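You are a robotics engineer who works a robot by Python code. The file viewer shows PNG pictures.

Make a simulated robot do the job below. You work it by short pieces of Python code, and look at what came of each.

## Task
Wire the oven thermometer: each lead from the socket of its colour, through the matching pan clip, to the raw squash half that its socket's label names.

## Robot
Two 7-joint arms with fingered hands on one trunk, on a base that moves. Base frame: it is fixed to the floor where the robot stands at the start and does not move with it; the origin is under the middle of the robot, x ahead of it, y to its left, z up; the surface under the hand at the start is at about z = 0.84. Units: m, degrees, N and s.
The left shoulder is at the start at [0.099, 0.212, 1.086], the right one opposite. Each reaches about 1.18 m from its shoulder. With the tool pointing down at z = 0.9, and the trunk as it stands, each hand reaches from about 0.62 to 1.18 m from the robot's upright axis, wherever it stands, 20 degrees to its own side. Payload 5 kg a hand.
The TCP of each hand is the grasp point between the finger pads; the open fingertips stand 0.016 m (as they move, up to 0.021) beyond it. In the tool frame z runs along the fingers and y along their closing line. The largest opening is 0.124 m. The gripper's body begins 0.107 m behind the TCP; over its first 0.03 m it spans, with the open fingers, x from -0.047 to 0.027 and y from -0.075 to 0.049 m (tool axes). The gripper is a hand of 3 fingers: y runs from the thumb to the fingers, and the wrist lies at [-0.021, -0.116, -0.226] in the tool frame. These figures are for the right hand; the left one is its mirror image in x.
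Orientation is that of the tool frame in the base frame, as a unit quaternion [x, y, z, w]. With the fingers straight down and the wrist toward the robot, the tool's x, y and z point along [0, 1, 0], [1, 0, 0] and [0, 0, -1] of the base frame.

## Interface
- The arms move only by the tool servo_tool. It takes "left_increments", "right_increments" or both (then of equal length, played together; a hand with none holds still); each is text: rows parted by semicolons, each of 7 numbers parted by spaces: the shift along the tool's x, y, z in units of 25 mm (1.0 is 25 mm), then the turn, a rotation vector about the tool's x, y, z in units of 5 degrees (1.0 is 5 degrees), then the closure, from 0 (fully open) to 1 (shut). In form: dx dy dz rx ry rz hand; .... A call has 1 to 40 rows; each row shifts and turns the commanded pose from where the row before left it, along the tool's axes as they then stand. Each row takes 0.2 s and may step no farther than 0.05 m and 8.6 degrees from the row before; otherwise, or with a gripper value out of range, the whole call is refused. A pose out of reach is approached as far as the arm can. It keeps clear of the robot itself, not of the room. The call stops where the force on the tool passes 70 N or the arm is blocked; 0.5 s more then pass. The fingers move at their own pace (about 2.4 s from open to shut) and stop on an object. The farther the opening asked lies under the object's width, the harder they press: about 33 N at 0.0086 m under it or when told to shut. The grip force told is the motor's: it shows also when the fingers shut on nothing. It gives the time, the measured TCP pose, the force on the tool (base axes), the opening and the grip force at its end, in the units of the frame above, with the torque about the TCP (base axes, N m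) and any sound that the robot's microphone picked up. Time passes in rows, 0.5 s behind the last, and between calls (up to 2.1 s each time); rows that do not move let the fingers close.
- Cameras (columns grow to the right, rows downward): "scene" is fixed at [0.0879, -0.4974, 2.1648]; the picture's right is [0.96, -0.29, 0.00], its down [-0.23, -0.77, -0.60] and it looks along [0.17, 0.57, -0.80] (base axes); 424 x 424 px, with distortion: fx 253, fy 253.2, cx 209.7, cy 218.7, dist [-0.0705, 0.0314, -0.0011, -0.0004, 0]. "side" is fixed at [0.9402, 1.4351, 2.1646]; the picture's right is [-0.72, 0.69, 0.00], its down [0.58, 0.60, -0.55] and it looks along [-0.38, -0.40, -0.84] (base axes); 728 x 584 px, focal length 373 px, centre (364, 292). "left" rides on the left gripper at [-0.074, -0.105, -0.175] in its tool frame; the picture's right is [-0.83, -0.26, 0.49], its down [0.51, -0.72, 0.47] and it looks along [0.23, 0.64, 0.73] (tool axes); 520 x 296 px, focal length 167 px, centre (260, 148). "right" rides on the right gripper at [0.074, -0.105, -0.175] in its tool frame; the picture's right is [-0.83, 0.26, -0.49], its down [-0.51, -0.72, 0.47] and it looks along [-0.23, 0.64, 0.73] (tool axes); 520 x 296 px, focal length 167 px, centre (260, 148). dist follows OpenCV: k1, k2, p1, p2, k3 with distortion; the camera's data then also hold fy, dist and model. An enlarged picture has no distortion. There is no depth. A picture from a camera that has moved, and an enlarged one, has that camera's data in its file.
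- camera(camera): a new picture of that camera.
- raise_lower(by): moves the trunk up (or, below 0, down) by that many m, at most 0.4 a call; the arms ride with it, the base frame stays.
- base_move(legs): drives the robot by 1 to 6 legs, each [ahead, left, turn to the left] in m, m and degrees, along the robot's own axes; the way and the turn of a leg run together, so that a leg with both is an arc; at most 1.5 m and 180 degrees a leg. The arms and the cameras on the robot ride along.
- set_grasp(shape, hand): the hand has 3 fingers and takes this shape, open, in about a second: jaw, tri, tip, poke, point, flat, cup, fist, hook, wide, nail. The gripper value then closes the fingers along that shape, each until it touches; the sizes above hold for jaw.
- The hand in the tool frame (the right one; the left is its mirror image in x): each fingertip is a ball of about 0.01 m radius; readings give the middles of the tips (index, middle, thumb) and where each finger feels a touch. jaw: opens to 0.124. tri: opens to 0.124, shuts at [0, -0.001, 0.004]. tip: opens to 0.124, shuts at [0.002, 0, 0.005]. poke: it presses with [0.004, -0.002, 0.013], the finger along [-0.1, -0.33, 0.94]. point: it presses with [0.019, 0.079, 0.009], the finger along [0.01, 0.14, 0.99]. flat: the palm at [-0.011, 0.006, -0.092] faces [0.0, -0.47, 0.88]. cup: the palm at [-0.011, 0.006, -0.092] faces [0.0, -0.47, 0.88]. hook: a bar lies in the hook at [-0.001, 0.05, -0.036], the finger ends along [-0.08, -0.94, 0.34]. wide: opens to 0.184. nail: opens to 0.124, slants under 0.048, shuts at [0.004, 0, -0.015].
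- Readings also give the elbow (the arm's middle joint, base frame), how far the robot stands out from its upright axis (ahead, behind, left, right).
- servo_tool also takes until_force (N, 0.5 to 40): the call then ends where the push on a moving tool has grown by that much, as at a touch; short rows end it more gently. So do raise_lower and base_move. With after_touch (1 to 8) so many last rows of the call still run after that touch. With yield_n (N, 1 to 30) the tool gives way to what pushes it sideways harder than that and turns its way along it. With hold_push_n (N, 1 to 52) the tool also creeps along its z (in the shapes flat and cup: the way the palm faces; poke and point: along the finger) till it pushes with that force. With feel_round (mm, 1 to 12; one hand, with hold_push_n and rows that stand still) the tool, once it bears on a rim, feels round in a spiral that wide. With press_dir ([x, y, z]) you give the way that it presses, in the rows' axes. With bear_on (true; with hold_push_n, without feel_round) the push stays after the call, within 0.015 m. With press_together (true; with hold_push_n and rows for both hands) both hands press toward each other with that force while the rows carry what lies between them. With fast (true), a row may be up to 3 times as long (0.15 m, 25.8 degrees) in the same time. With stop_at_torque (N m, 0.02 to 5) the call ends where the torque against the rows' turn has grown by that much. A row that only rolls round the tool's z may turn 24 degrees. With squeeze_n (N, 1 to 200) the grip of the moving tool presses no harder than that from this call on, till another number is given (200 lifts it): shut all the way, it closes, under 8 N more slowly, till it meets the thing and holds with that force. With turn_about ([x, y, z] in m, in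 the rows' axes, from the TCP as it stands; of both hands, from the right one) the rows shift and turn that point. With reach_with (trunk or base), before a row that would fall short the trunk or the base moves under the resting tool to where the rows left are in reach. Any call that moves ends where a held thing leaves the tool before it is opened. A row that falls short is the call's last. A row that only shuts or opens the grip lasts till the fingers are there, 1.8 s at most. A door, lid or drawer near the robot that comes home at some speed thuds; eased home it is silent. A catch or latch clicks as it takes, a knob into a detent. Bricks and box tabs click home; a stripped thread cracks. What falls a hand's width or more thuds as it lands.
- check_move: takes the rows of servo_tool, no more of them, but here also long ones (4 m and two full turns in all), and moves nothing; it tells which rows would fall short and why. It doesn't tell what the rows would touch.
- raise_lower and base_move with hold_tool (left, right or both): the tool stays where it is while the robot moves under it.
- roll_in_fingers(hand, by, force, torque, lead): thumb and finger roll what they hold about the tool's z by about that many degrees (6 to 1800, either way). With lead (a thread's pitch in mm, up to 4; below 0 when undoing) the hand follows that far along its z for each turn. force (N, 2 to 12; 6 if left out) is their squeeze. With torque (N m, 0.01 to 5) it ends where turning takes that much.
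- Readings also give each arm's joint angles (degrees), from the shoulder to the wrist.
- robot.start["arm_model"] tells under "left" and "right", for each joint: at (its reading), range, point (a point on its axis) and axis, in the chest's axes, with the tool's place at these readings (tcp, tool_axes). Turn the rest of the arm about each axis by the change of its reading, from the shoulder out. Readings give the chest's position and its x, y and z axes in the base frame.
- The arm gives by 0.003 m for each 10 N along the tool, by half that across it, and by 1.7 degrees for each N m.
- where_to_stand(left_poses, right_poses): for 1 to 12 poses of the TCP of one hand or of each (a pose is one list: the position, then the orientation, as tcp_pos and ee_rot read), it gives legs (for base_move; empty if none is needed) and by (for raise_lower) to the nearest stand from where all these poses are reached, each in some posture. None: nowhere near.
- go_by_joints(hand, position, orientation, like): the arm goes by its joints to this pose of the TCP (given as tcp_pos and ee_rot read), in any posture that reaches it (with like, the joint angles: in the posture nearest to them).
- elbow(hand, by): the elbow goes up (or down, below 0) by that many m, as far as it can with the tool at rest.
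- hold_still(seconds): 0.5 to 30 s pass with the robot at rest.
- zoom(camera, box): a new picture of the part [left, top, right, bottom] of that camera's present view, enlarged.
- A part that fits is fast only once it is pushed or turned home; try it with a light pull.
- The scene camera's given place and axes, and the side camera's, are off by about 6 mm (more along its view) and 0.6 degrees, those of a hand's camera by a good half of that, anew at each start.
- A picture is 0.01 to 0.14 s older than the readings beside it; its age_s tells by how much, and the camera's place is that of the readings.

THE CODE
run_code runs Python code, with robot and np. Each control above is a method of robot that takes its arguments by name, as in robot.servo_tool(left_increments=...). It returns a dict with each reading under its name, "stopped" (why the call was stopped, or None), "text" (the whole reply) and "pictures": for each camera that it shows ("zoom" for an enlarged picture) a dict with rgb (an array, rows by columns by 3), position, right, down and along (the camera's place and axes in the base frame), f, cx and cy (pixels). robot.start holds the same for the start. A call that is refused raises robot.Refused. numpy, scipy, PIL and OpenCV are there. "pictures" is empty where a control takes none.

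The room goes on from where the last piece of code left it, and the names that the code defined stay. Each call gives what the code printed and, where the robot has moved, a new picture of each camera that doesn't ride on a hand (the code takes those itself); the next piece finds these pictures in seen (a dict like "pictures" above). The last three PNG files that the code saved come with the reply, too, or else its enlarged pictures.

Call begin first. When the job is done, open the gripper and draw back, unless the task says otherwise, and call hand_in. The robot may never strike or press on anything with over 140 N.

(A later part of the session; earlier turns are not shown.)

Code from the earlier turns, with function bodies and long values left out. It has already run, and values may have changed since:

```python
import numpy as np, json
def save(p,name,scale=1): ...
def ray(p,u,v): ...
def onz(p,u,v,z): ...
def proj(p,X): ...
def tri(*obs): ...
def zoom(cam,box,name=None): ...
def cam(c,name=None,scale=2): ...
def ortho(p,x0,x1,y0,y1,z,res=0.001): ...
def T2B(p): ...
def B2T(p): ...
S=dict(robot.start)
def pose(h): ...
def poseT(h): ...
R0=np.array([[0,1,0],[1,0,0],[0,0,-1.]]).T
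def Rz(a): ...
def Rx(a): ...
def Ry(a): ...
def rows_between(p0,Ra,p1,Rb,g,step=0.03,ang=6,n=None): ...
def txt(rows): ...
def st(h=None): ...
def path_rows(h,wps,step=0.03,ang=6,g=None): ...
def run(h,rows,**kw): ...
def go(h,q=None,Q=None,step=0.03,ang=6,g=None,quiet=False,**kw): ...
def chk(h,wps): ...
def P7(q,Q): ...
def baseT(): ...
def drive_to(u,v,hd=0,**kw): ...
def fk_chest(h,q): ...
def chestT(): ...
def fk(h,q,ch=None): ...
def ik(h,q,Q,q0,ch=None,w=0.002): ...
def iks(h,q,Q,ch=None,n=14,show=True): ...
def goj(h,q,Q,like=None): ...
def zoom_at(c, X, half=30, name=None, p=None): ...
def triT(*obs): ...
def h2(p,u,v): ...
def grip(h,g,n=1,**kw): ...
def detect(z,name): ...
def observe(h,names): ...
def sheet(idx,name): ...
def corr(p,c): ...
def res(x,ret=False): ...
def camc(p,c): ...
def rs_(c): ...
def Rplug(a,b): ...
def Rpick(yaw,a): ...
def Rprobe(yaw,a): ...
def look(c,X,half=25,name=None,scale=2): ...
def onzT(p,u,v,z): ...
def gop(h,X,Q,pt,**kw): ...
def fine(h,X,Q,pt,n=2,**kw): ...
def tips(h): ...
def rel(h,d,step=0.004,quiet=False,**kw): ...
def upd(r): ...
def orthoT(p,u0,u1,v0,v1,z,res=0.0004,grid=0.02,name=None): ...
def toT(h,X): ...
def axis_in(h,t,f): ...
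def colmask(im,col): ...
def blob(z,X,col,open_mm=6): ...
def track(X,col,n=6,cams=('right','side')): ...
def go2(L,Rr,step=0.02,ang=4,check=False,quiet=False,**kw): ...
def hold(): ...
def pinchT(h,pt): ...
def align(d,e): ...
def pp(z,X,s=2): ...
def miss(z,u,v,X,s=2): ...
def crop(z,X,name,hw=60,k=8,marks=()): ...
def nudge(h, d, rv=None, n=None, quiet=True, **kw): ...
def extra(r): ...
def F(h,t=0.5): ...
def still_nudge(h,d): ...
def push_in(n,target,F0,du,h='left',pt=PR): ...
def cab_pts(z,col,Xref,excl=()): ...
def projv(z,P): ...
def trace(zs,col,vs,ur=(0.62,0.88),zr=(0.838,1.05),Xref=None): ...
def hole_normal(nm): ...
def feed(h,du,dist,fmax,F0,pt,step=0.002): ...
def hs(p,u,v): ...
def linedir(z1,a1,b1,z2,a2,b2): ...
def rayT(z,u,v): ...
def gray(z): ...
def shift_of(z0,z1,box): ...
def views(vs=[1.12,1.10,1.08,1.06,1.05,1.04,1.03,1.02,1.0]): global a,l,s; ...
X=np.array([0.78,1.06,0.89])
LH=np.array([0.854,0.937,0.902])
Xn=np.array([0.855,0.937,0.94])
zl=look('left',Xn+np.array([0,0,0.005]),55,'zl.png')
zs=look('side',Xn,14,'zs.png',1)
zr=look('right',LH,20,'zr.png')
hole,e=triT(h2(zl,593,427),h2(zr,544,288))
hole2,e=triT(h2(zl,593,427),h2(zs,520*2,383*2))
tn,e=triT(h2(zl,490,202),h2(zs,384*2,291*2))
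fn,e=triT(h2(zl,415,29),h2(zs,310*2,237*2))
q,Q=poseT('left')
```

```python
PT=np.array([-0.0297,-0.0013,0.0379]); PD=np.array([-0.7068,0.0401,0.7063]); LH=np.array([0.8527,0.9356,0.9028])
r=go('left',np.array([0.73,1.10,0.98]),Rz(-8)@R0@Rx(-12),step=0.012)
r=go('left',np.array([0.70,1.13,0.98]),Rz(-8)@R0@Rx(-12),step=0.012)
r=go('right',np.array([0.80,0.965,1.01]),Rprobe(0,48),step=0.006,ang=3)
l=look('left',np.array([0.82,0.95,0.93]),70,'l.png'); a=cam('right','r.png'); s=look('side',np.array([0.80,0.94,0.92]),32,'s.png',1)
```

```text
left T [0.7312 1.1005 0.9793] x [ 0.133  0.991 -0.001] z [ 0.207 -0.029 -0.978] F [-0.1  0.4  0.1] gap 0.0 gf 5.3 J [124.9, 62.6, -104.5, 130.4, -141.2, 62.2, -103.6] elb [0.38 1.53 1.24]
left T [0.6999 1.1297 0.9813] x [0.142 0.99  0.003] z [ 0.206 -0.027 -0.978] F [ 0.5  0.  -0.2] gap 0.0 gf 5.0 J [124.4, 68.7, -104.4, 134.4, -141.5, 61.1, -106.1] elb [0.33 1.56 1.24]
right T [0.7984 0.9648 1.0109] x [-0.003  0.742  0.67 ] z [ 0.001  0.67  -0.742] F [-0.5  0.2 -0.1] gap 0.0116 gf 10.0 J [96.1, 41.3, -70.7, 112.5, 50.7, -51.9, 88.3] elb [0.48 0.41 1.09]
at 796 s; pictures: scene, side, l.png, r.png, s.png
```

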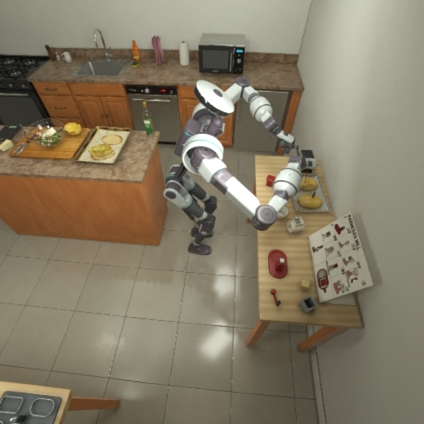

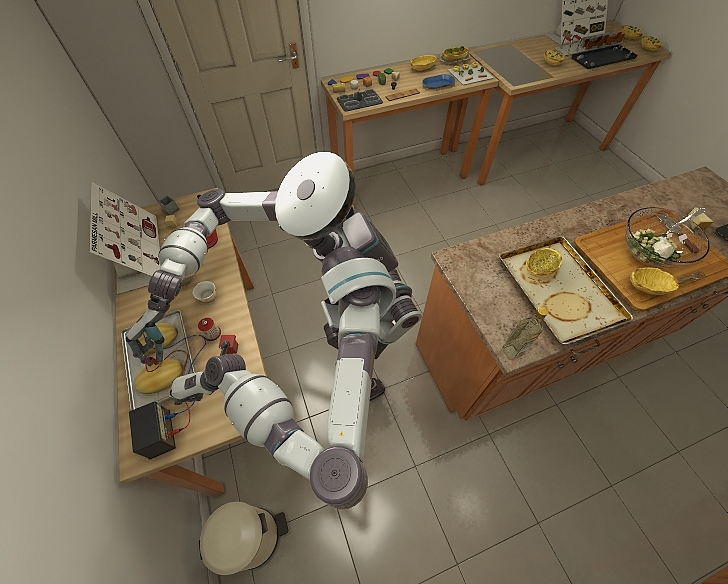

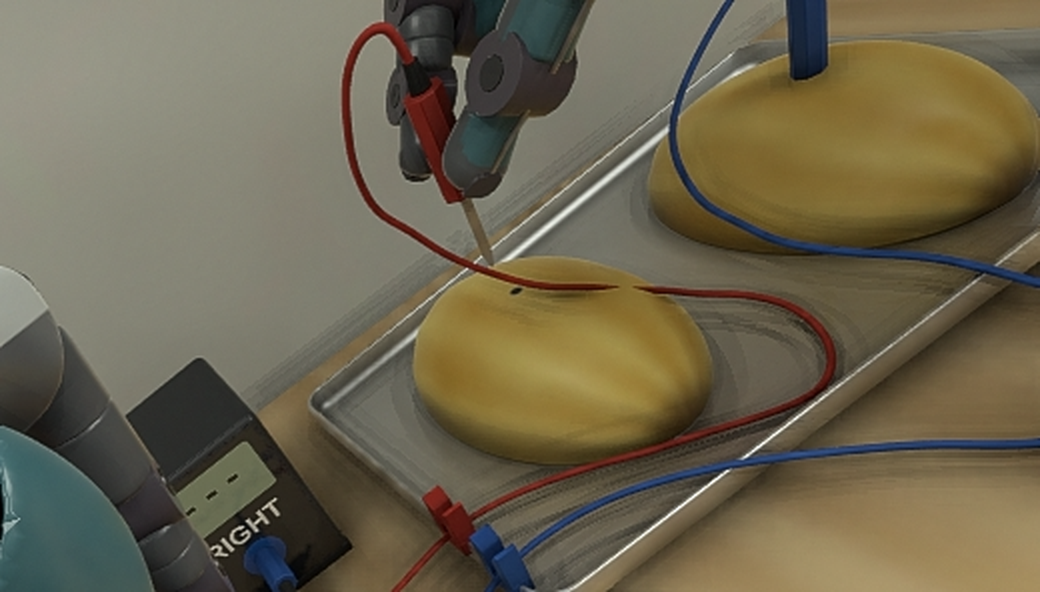

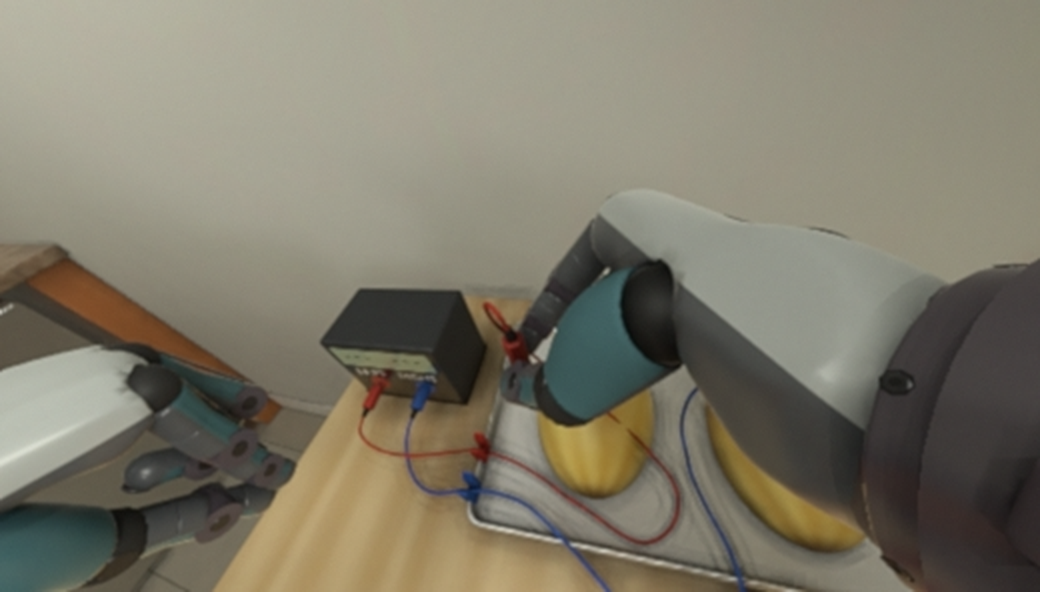

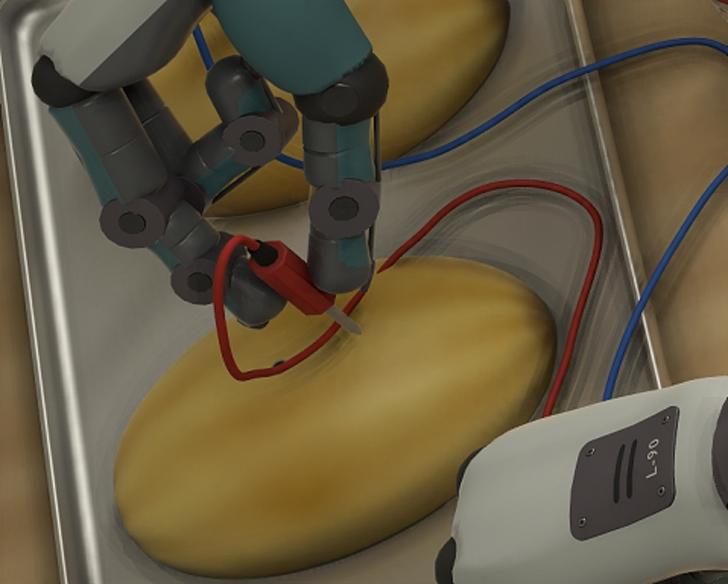

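```python
from scipy.interpolate import splprep, splev
def dens(P,n=400):
    P=np.array(P,float); tck,u=splprep(P.T,s=0,k=min(3,len(P)-1)); return np.array(splev(np.linspace(0,1,n),tck)).T
def match(z1,P1,z2,P2,pts=None):
    D2=dens(P2); R2=[rayT(z2,*p) for p in D2]; out=[]; j0=0
    for p in P1:
        o1,d1=rayT(z1,*p); errs=[];Xs=[]
        for o2,d2 in R2:
            n=np.cross(d1,d2); errs.append(abs((o2-o1)@n)/np.linalg.norm(n))
            tt=np.cross(o2-o1,d2)@n/(n@n); Xs.append(o1+tt*d1)
        errs=np.array(errs); loc=[j for j in range(1,len(errs)-1) if errs[j]<=errs[j-1] and errs[j]<=errs[j+1] and errs[j]<0.003]
        print(p,[ (Xs[j].round(3).tolist(),j) for j in loc])
Pl=[(412,58),(380,27),(347,90),(356,170),(385,215),(440,248),(490,272),(540,285),(615,287),(700,293),(780,302),(830,355),(805,400),(700,437),(560,475),(475,515)]
Ps=[(256,246),(238,240),(220,275),(224,340),(240,377),(285,367),(330,333),(380,270),(440,215),(510,184),(580,197),(598,240),(575,330),(548,415)]
match(l,Pl,s,[(2*x,2*y) for x,y in Ps])
```

```text
(412, 58) [([0.8, 0.968, 1.046], 5), ([0.803, 0.966, 1.045], 10), ([0.729, 1.0, 1.07], 207), ([0.671, 1.026, 1.09], 291)]
(380, 27) [([0.795, 0.976, 1.062], 8), ([0.723, 1.007, 1.082], 210), ([0.669, 1.029, 1.097], 290)]
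(347, 90) [([0.81, 0.988, 1.049], 39), ([0.747, 1.01, 1.068], 174), ([0.668, 1.038, 1.093], 304)]
(356, 170) [([0.821, 0.993, 1.019], 66), ([0.774, 1.008, 1.039], 140), ([0.672, 1.04, 1.08], 316)]
(385, 215) [([0.83, 0.987, 0.993], 78), ([0.798, 0.998, 1.008], 117), ([0.677, 1.038, 1.068], 322)]
(440, 248) [([0.845, 0.966, 0.955], 80), ([0.815, 0.978, 0.973], 113), ([0.683, 1.029, 1.052], 323)]
(490, 272) [([0.863, 0.941, 0.916], 78), ([0.825, 0.958, 0.942], 118), ([0.687, 1.019, 1.037], 322)]
(540, 285) [([0.883, 0.909, 0.874], 70), ([0.826, 0.938, 0.919], 133), ([0.691, 1.007, 1.023], 318)]
(615, 287) [([0.911, 0.851, 0.817], 48), ([0.819, 0.91, 0.897], 164), ([0.697, 0.987, 1.004], 307)]
(700, 293) [([0.94, 0.775, 0.74], 20), ([0.807, 0.879, 0.874], 199), ([0.708, 0.957, 0.974], 295)]
(780, 302) [([0.775, 0.87, 0.874], 244), ([0.736, 0.906, 0.918], 273)]
(830, 355) [([0.827, 0.794, 0.752], 233), ([0.753, 0.871, 0.854], 280)]
(805, 400) [([1.163, 0.483, 0.241], 40), ([0.946, 0.695, 0.556], 173), ([0.748, 0.888, 0.845], 304)]
(700, 437) [([0.755, 0.931, 0.855], 347)]
(560, 475) []
(475, 515) []
at 796 s; pictures: none, as the robot has not moved
```

```python
QP=Rprobe(0,48)
# orientation that makes the needle vertical
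def straighten(Q,d):
    w=Q@d; ax_=np.cross(w,[0,0,-1.]); s_=np.linalg.norm(ax_)
    from scipy.spatial.transform import Rotation as Rot
    return Rot.from_rotvec(ax_/s_*np.arcsin(s_)).as_matrix()@Q
QP=straighten(QP,PD); print(QP.round(3),QP@PD)
r=gop('right',np.array([0.795,0.965,0.928]),QP,PT,step=0.005,ang=2)
s1=look('side',np.array([0.80,0.94,0.92]),32,'s1.png',1)
r=gop('right',np.array([0.81,0.937,0.932]),QP,PT,step=0.005,ang=2)
r=gop('right',np.array([0.8527,0.9356,0.928]),QP,PT,step=0.005,ang=2)
l=look('left',np.array([0.82,0.95,0.93]),60,'l.png'); s=look('side',np.array([0.80,0.94,0.92]),32,'s.png',1)
```

```text
[[ 0.028  0.999 -0.029]
 [ 0.707  0.001  0.707]
 [ 0.707 -0.04  -0.706]] [-0.  0. -1.]
right T [0.7987 0.9595 0.9751] x [0.023 0.705 0.709] z [-0.03   0.709 -0.704] F [ 0.3 -1.4  0. ] gap 0.0116 gf 10.1 J [92.2, 42.2, -70.4, 110.9, 51.4, -47.4, 87.3] elb [0.47 0.41 1.07]
right T [0.8136 0.9314 0.9796] x [0.035 0.706 0.707] z [-0.03   0.708 -0.706] F [ 0.6 -0.1 -0.7] gap 0.0116 gf 9.8 J [93.3, 44.3, -70.5, 109.2, 55.7, -45.9, 83.9] elb [0.46 0.39 1.08]
right T [0.8564 0.9284 0.9754] x [0.029 0.709 0.705] z [-0.032  0.706 -0.708] F [ 0.6 -0.6  0.6] gap 0.0116 gf 9.7 J [95.5, 42.0, -71.4, 102.4, 60.3, -43.9, 78.1] elb [0.47 0.4  1.09]
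at 805 s; pictures: scene, side, s1.png, l.png, s.png
```

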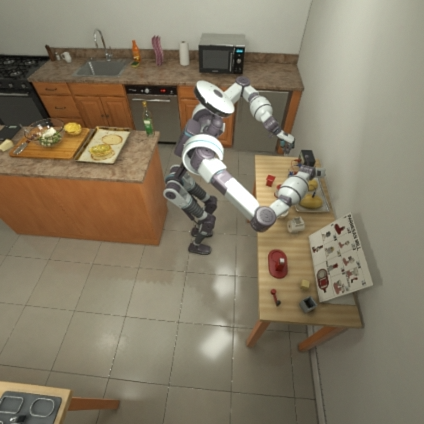

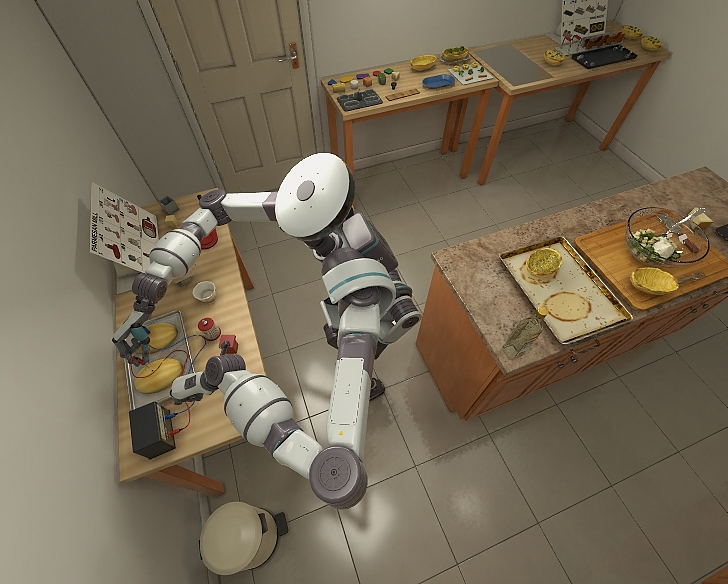

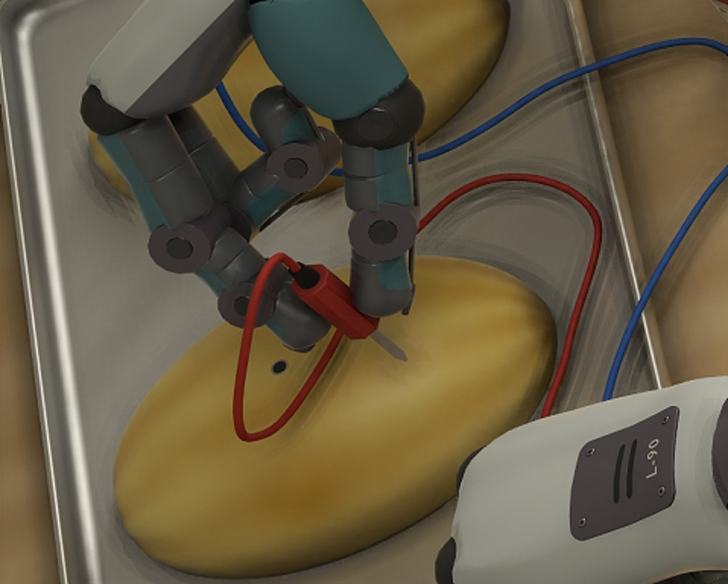

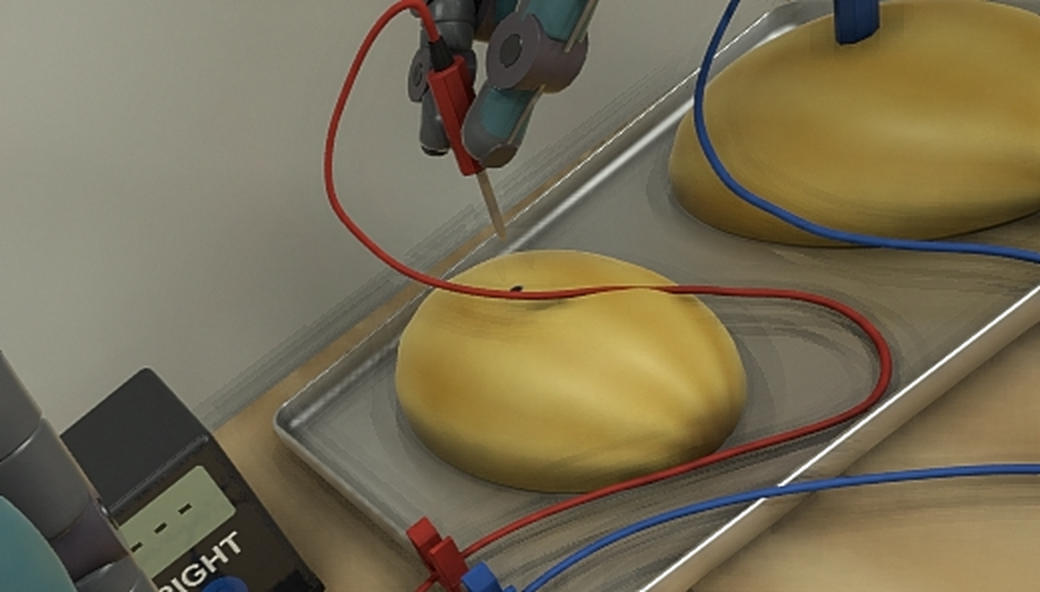

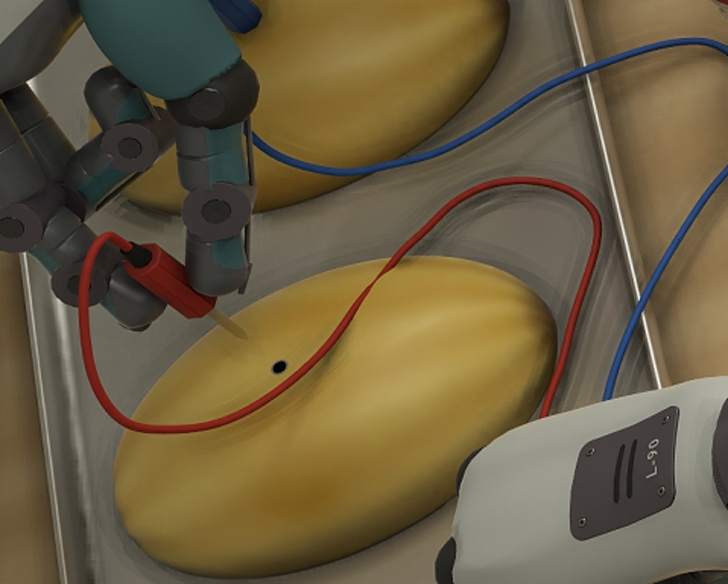

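```python
r=gop('right',LH+np.array([0,0,0.008]),QP,PT,step=0.004,ang=2)
print(pinchT('right',PT))
Xn=LH+np.array([0,0,0.015])
zl=look('left',Xn,22,'zl.png'); zs=look('side',Xn,7,'zs.png',1)
print(pp(zl,pinchT('right',PT)),pp(zl,LH),pp(zs,pinchT('right',PT),1),pp(zs,LH,1))
```

```text
right T [0.8552 0.9307 0.9592] x [0.026 0.709 0.705] z [-0.031  0.705 -0.709] F [-0.5 -0.5 -1.1] gap 0.0114 gf 10.3 J [94.1, 41.6, -71.5, 102.0, 58.8, -43.0, 78.2] elb [0.47 0.41 1.08]
[0.8519 0.9364 0.9115]
[529.3 299.7] [546.  338.9] [444.6 336.9] [459.4 349.9]
at 810 s; pictures: scene, side, zl.png, zs.png
```

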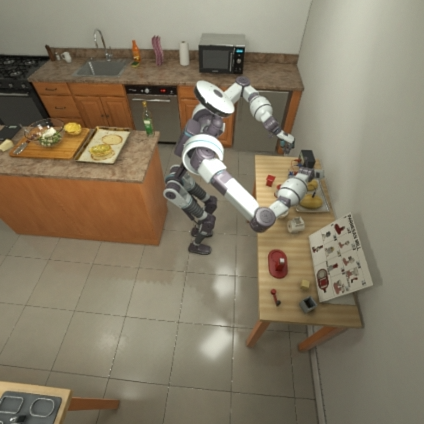

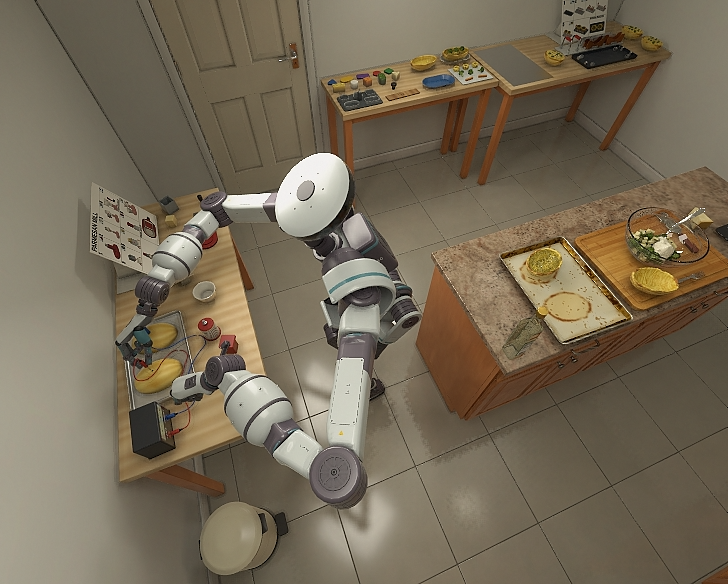

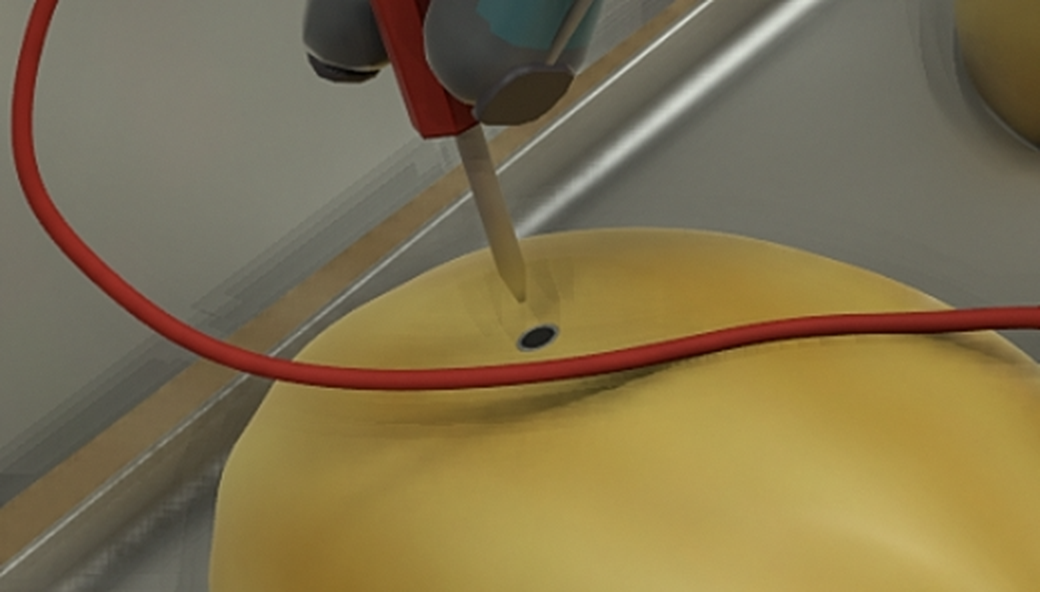

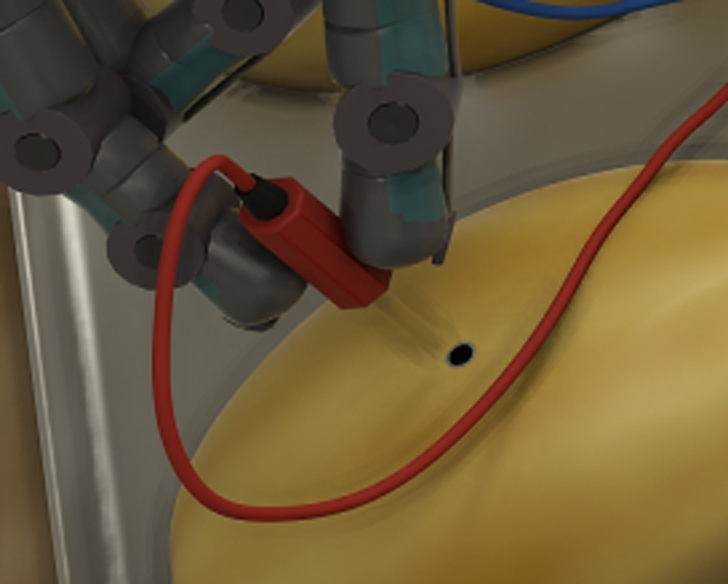

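```python
crop(zs,LH+np.array([0,0,0.012]),'c1.png',hw=80,k=6)
crop(zl,LH+np.array([0,0,0.012]),'c2.png',hw=60,k=8)
print(pp(zs,LH+np.array([0,0,0.012]),1))
from PIL import Image
im=np.array(zs['rgb']).astype(float)[260:400,340:500]
im=(im-im.mean((0,1)))/im.std((0,1))*55+128
Image.fromarray(np.clip(im,0,255).astype(np.uint8)).resize((960,840),Image.BICUBIC).save('c1.png')
```

```text
[433.5 329.4]
at 810 s; pictures: c2.png, c1.png
```

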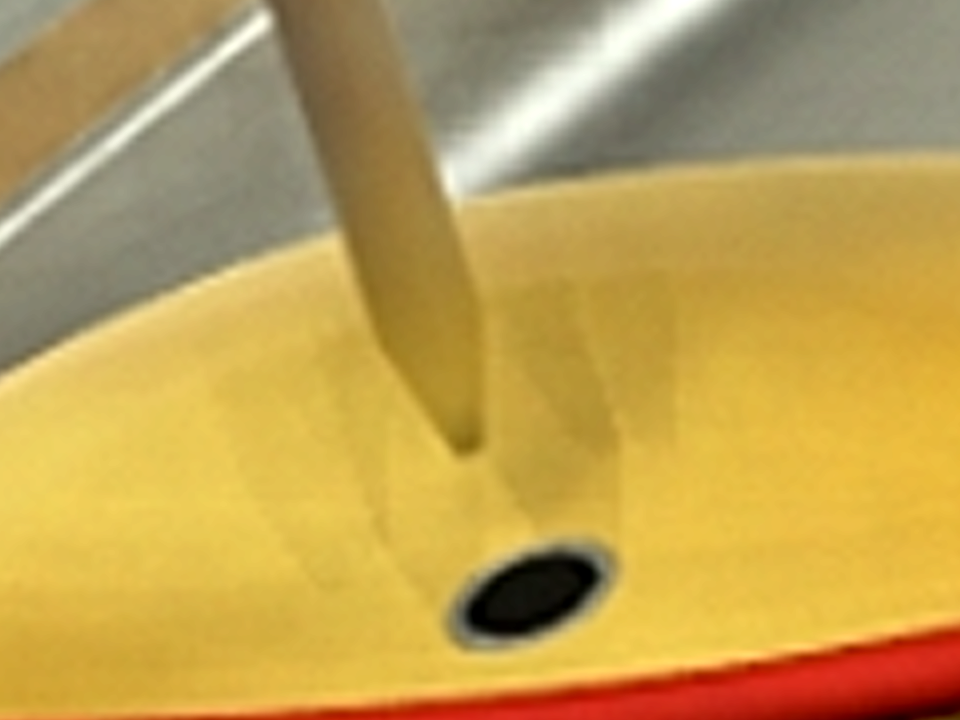

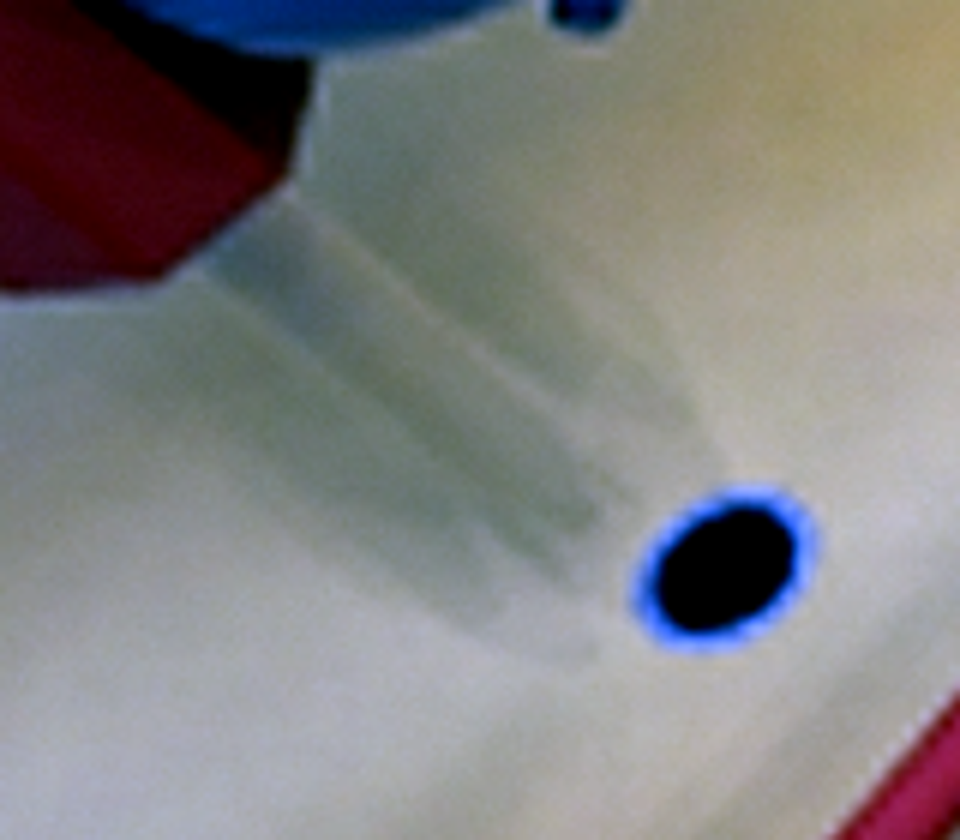

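```python
tn,e=triT(h2(zl,521,301),h2(zs,439.2*2,347*2)); hn,e2=triT(h2(zl,538,337.5),h2(zs,461.2*2,354.7*2))
fn,e3=triT(h2(zl,466,123),h2(zs,366*2,286*2))
print(tn,e,hn,e2,tn-hn, fn,e3,(tn-fn)/np.linalg.norm(tn-fn))
d=hn-tn; d[2]=-0.004
r=nudge('right',d,n=2)
print(pinchT('right',PT))
zl=look('left',Xn,22,'zl.png'); zs=look('side',Xn,7,'zs.png',1)
crop(zl,LH+np.array([0,0,0.012]),'c2.png',hw=60,k=8)
im=np.array(zs['rgb']).astype(float)[260:400,340:500]
im=(im-im.mean((0,1)))/im.std((0,1))*55+128
Image.fromarray(np.clip(im,0,255).astype(np.uint8)).resize((960,840),Image.BICUBIC).save('c1.png')
```

```text
[0.8536 0.9373 0.9108] [0.0006, 0.0006] [0.8517 0.9375 0.9045] [0.0004, 0.0004] [ 0.0019 -0.0002  0.0063] [0.8541 0.9358 0.9427] [0.0005, 0.0005] [-0.0148  0.048  -0.9987]
right moved [-2.4 -0.  -3.9] F [ 0.2 -0.2 -0.3] gap 0.0113 []
[0.8495 0.9363 0.9076]
at 813 s; pictures: scene, side, zs.png, c2.png, c1.png
```

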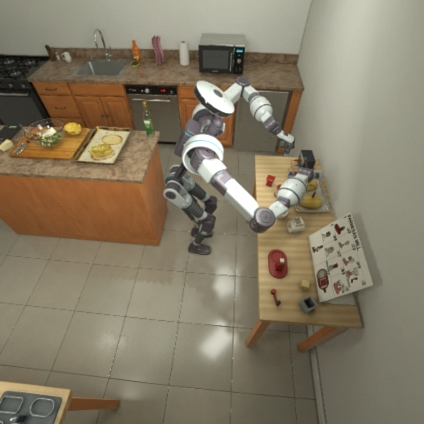

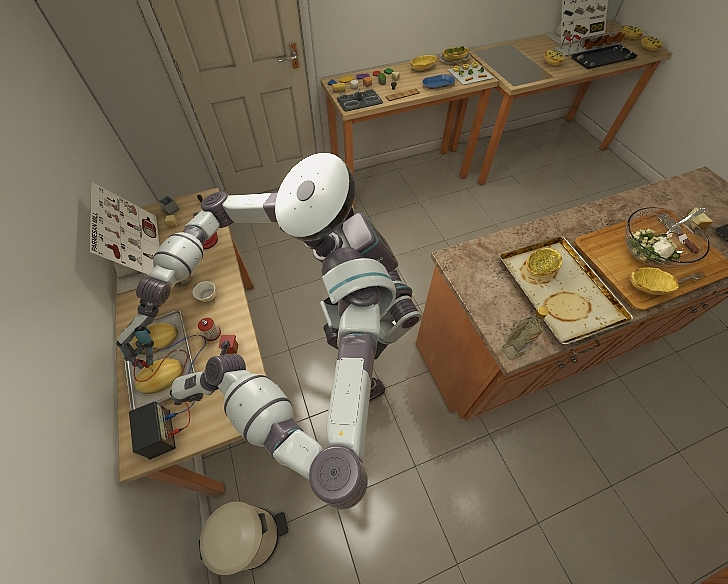

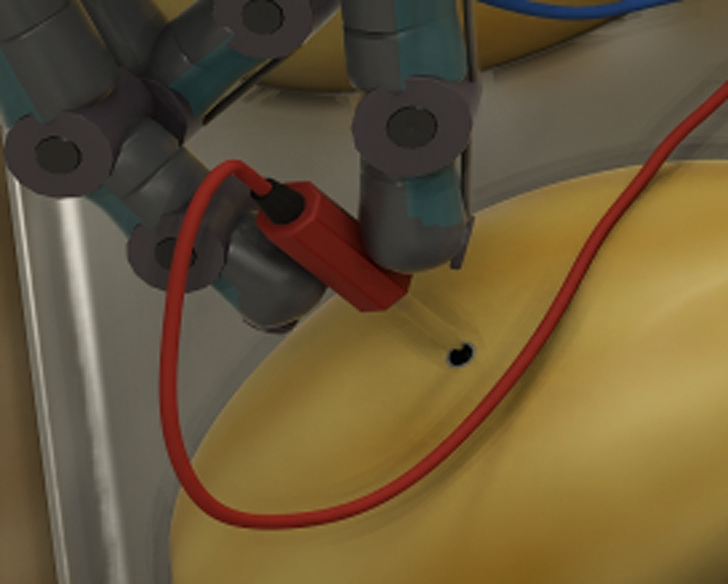

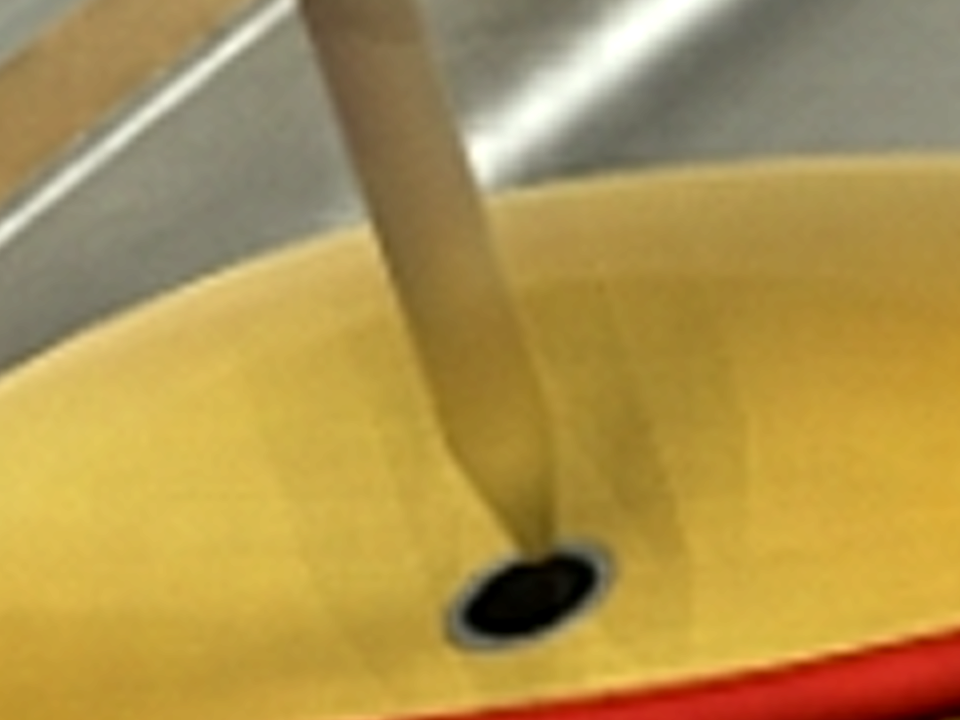

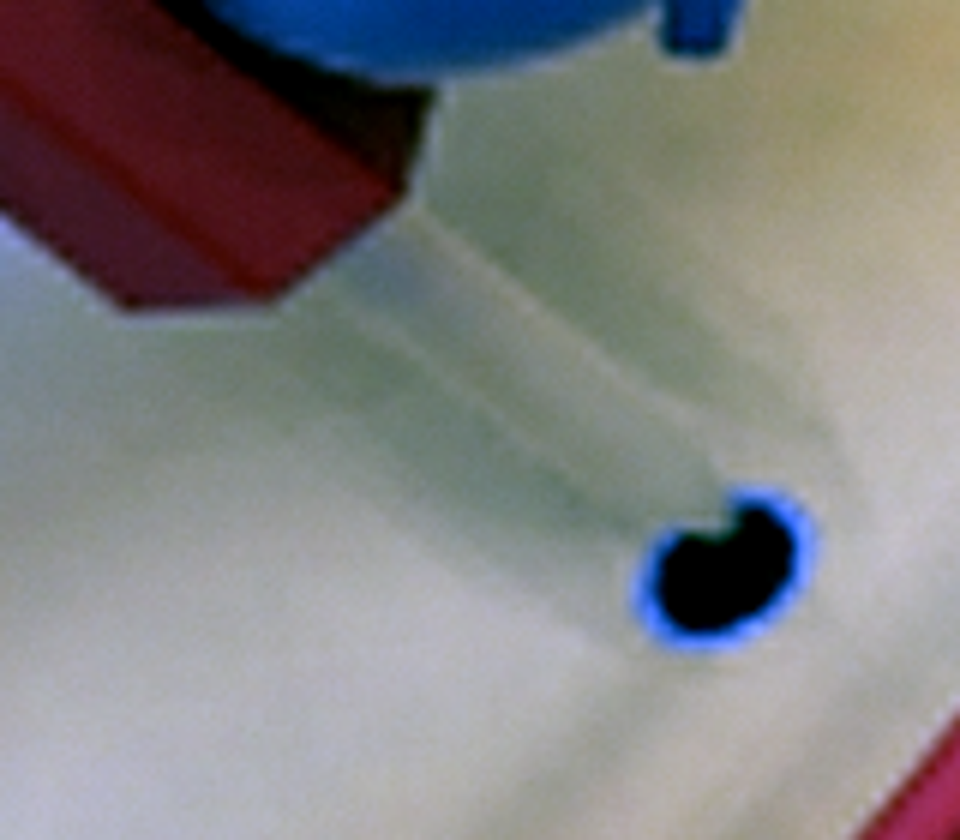

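```python
r=run('right',[[0]*6+[1.0]]*3,squeeze_n=16)
r=nudge('right',np.array([0.0002,0.0009,0]),n=1)
F0r=F('right',1.0); print(F0r, pinchT('right',PT))
dn=np.array([0,0,-1.])
out=feed('right',dn,0.012,7,F0r,PT,step=0.002)
zl=look('left',Xn,22,'zl.png'); zs=look('side',Xn,7,'zs.png',1)
```

```text
right moved [-0.3  0.2  0.2] F [-0.6 -0.7 -0.4] gap 0.0114 []
[-0.2174 -0.5222 -1.6   ] [0.8492 0.9365 0.9079]
0 [1.  1.6 1.8] [ 0.3  1.7 -2.4] 0.0114
1 [0.2 0.2 1.1] [ 1.8 -0.1 -4. ] 0.0114
2 [1.  0.6 1.9] [ 0.3  1.9 -6.6] 0.0114
3 [0.4 0.7 0.6] [ 0.9  1.2 -8.1] 0.0114
4 [0.6 0.3 0.8] [ 1.8  1.7 -9. ] 0.0114
5 [-0.7  0.8  0.7] [  2.6   1.9 -11.4] 0.0114
6 [-0.6  0.6  1. ] [  1.9   0.8 -14. ] 0.0114
at 827 s; pictures: scene, side, zl.png, zs.png
```

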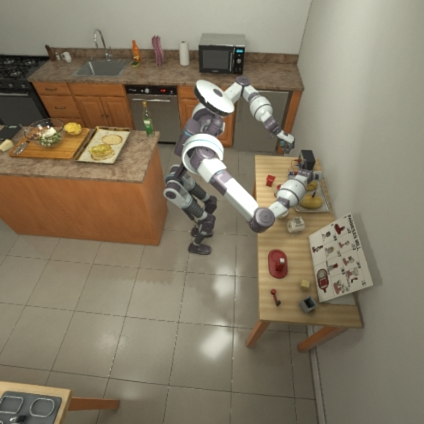

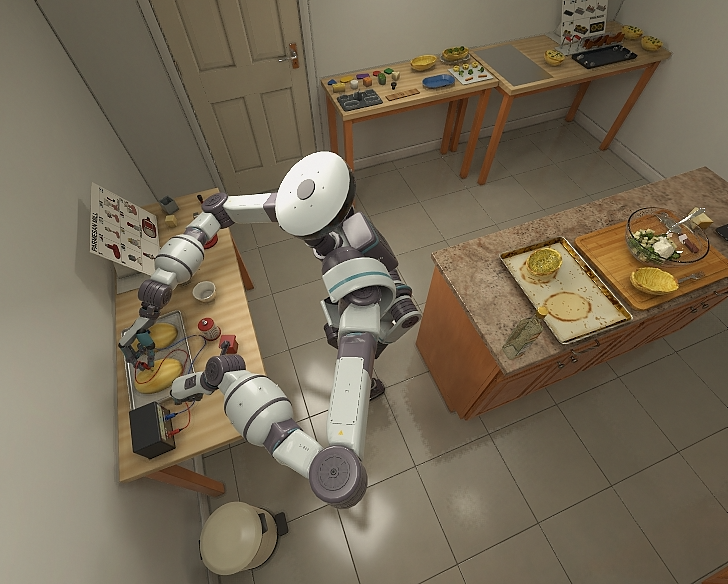

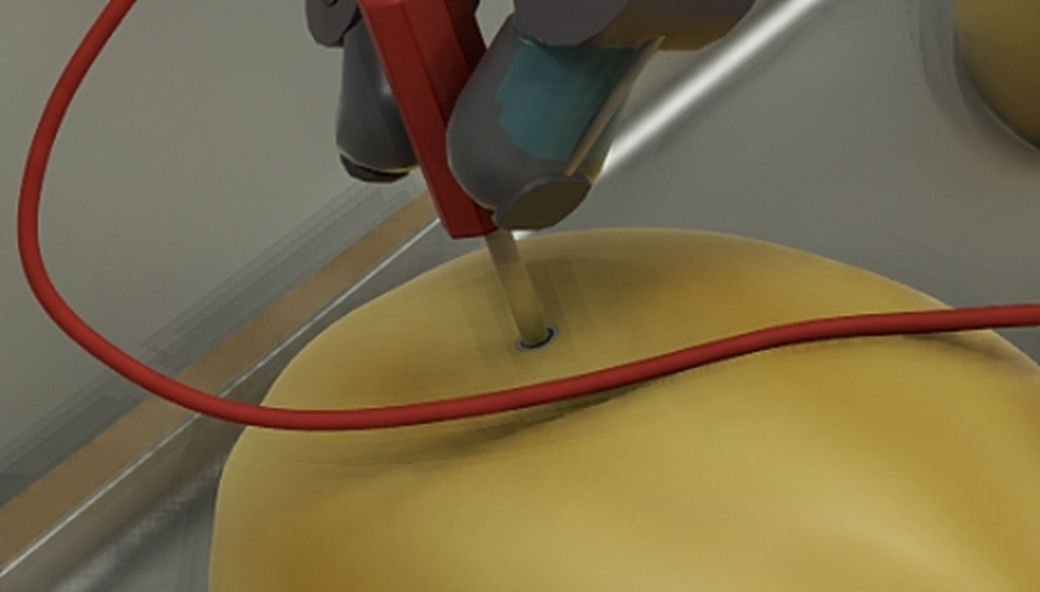

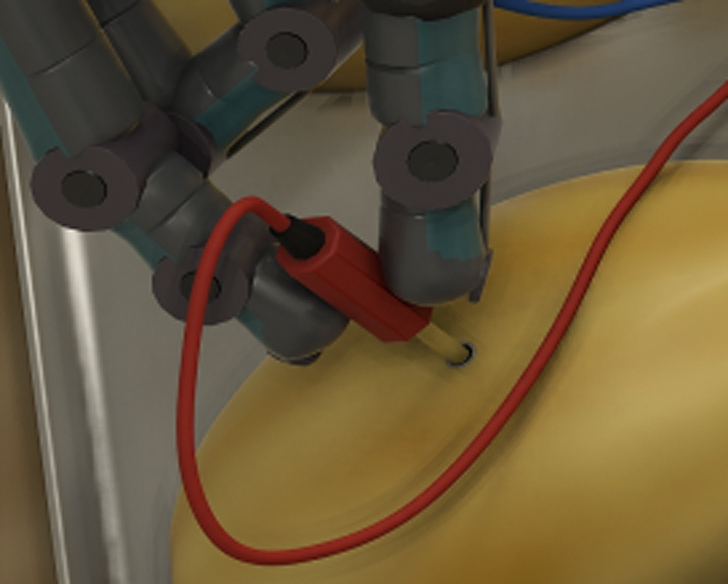

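```python
out=feed('right',dn,0.024,9,F0r,PT,step=0.002)
print(pinchT('right',PT), tips('right'))
zl=look('left',Xn,22,'zl.png'); zs=look('side',Xn,7,'zs.png',1)
```

```text
0 [-1.   0.3  3.3] [-0.8  0.9 -1.6] 0.0114
1 [-0.   1.2  3.7] [-0.4  1.2 -3.6] 0.0114
2 [ 0.5 -0.8  2.5] [-1.9  2.4 -6.2] 0.0114
3 [-0.5 -1.   4. ] [-1.4  2.2 -6.7] 0.0113
4 [-1.1 -1.1  4.3] [ 0.1  2.6 -9.7] 0.0113
5 [-0.8 -1.2  6.8] [ -0.7   0.1 -10.7] 0.0113
6 [-1.2  0.1  6.4] [ -0.5   1.2 -11.8] 0.0113
7 [-0.   1.4  5.6] [ -1.4   1.4 -14.3] 0.0113
8 [0.  0.2 5.5] [ -1.3   0.7 -14.4] 0.0113
9 [-1.4 -0.1  5.6] [ -1.1   1.  -16.4] 0.0109
10 [0.6 0.1 5.3] [ -0.5   1.5 -17.1] 0.0109
11 [-1.   0.7  5.6] [ -1.    1.6 -20.2] 0.0109
12 [0.7 1.  6.1] [ -1.3   1.  -20.9] 0.0109
13 [ 1.6 -0.2  4.5] [ -1.4   0.8 -23.8] 0.0109
14 [-0.3 -1.7  6.4] [ -1.2   2.  -24.7] 0.0109
[0.8499 0.9393 0.8692] [[0.8672 0.9392 0.9149]
 [0.8526 0.8747 0.9577]
 [0.8392 0.9354 0.9158]]
at 847 s; pictures: scene, side, zl.png, zs.png
```

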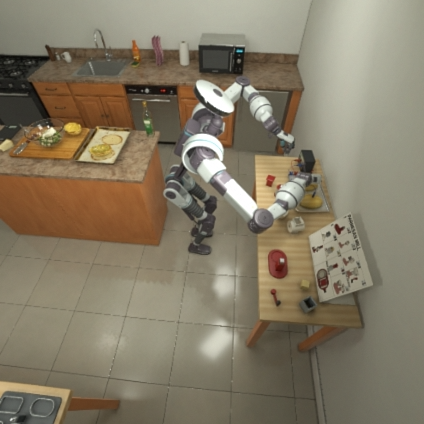

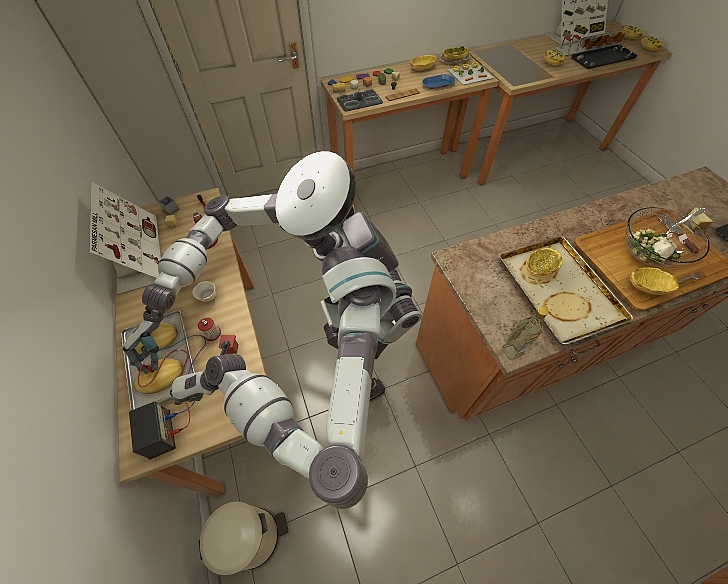

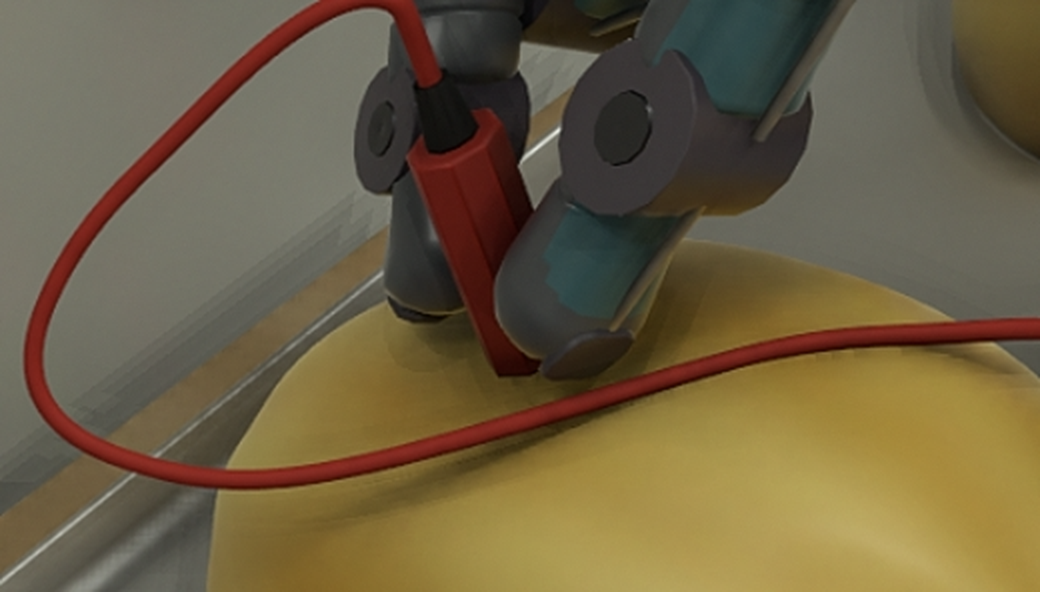

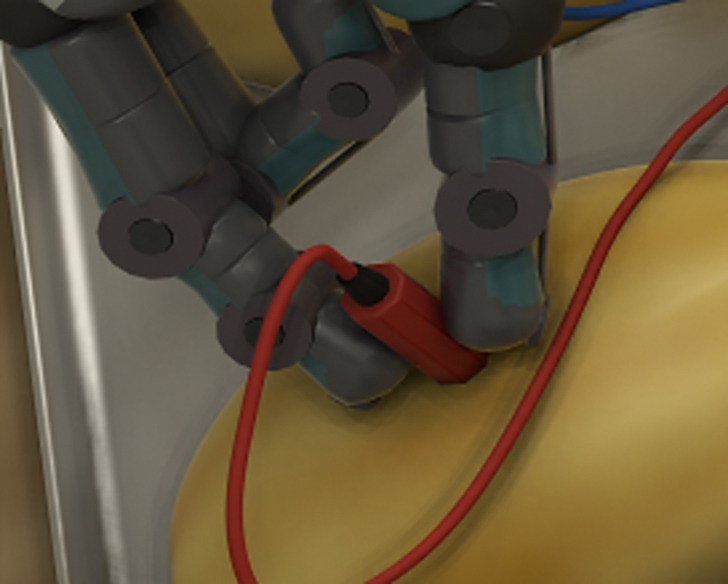

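```python
out=feed('right',dn,0.004,11,F0r,PT,step=0.0012)
print(pinchT('right',PT), tips('right'))
print(S['text'][:1500] if 'text' in S else '')
zl=look('left',Xn,22,'zl.png'); zs=look('side',Xn,7,'zs.png',1)
```

```text
0 [-1.4 -0.3  7.8] [ 0.3 -0.  -0.3] 0.0094
1 [ 0.5  0.  10.7] [ 0.2 -0.2 -0.5] 0.0094
2 [1.1 0.5 9.3] [ 0.1 -0.4 -0.8] 0.0097
3 [ 0.6  0.5 10.4] [-0.2 -0.8 -2.1] 0.0098
4 [-0.1  0.8 12.8] [-0.3 -0.8 -2.3] 0.0098
[0.8498 0.9384 0.8672] [[0.8665 0.9388 0.9134]
 [0.8522 0.8738 0.9557]
 [0.8389 0.9345 0.9138]]
clock: 854.5
left_tcp_pos: [1.0773, 0.7777, 0.9817]
left_ee_rot: [0.864, 0.493, 0.053, 0.09]
left_force: [-0.2, 0.1, -0.1]
left_mean force: [-0.17, 0.03, 0.13]
left_torque: [-0.02, 0.02, -0.02]
left_finger_gap: 0.0
left_grasp_force: 5.1
left_shape: tip
left_fingertips: [[-0.0039, 0.0069, 0.0055], [0.0125, -0.0036, -0.0569], [0.001, -0.0102, 0.0039]]
left_joint angles: [126.3, 68.4, -106.8, 134.3, -141.6, 60.5, -105.3]
left_elbow: [0.9038, 1.3133, 1.2473]
right_tcp_pos: [1.1438, 0.5373, 0.9149]
right_ee_rot: [0.771, 0.51, 0.309, -0.227]
right_force: [-0.2, 0.4, 11.2]
right_mean force: [0.71, -0.71, 10.17]
right_torque: [0.06, -0.06, 0.01]
right_finger_gap: 0.0098
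right_grasp_force: 16.4
right_shape: tip
right_fingertips: [[0.0036, 0.0138, 0.005], [-0.0128, -0.0022, -0.0704], [0.0002, -0.0138, 0.0025]]
right_touch: [[0.0027, 0.0069, 0.0046], -, [0.0015, -0.0064, 0.0038]]
right_joint angles: [90.0, 41.0, -72.0, 100.4, 55.4, -39.6, 78.0]
right_elbow: [0.5845, 0.2042, 1.0588]
right joints allow a turn about the tool's z of: [130.0, -20.0]
trunk travel left (down, up): [-0.421, 0.143]
robot x, y, heading: [0.397, 0.8271, -22.8]
stands out: [0.861, 0.263, 0.725, 0.589]
chest position: [0.4462, 0.8071, 1.2363]
chest axes: [[0.8139, -0.3414, -0.4702], [0.3869, 0.9221, 0.0001], [0.4335, -0.1819, 0.8826]]
at 855 s; pictures: scene, side, zl.png, zs.png
```

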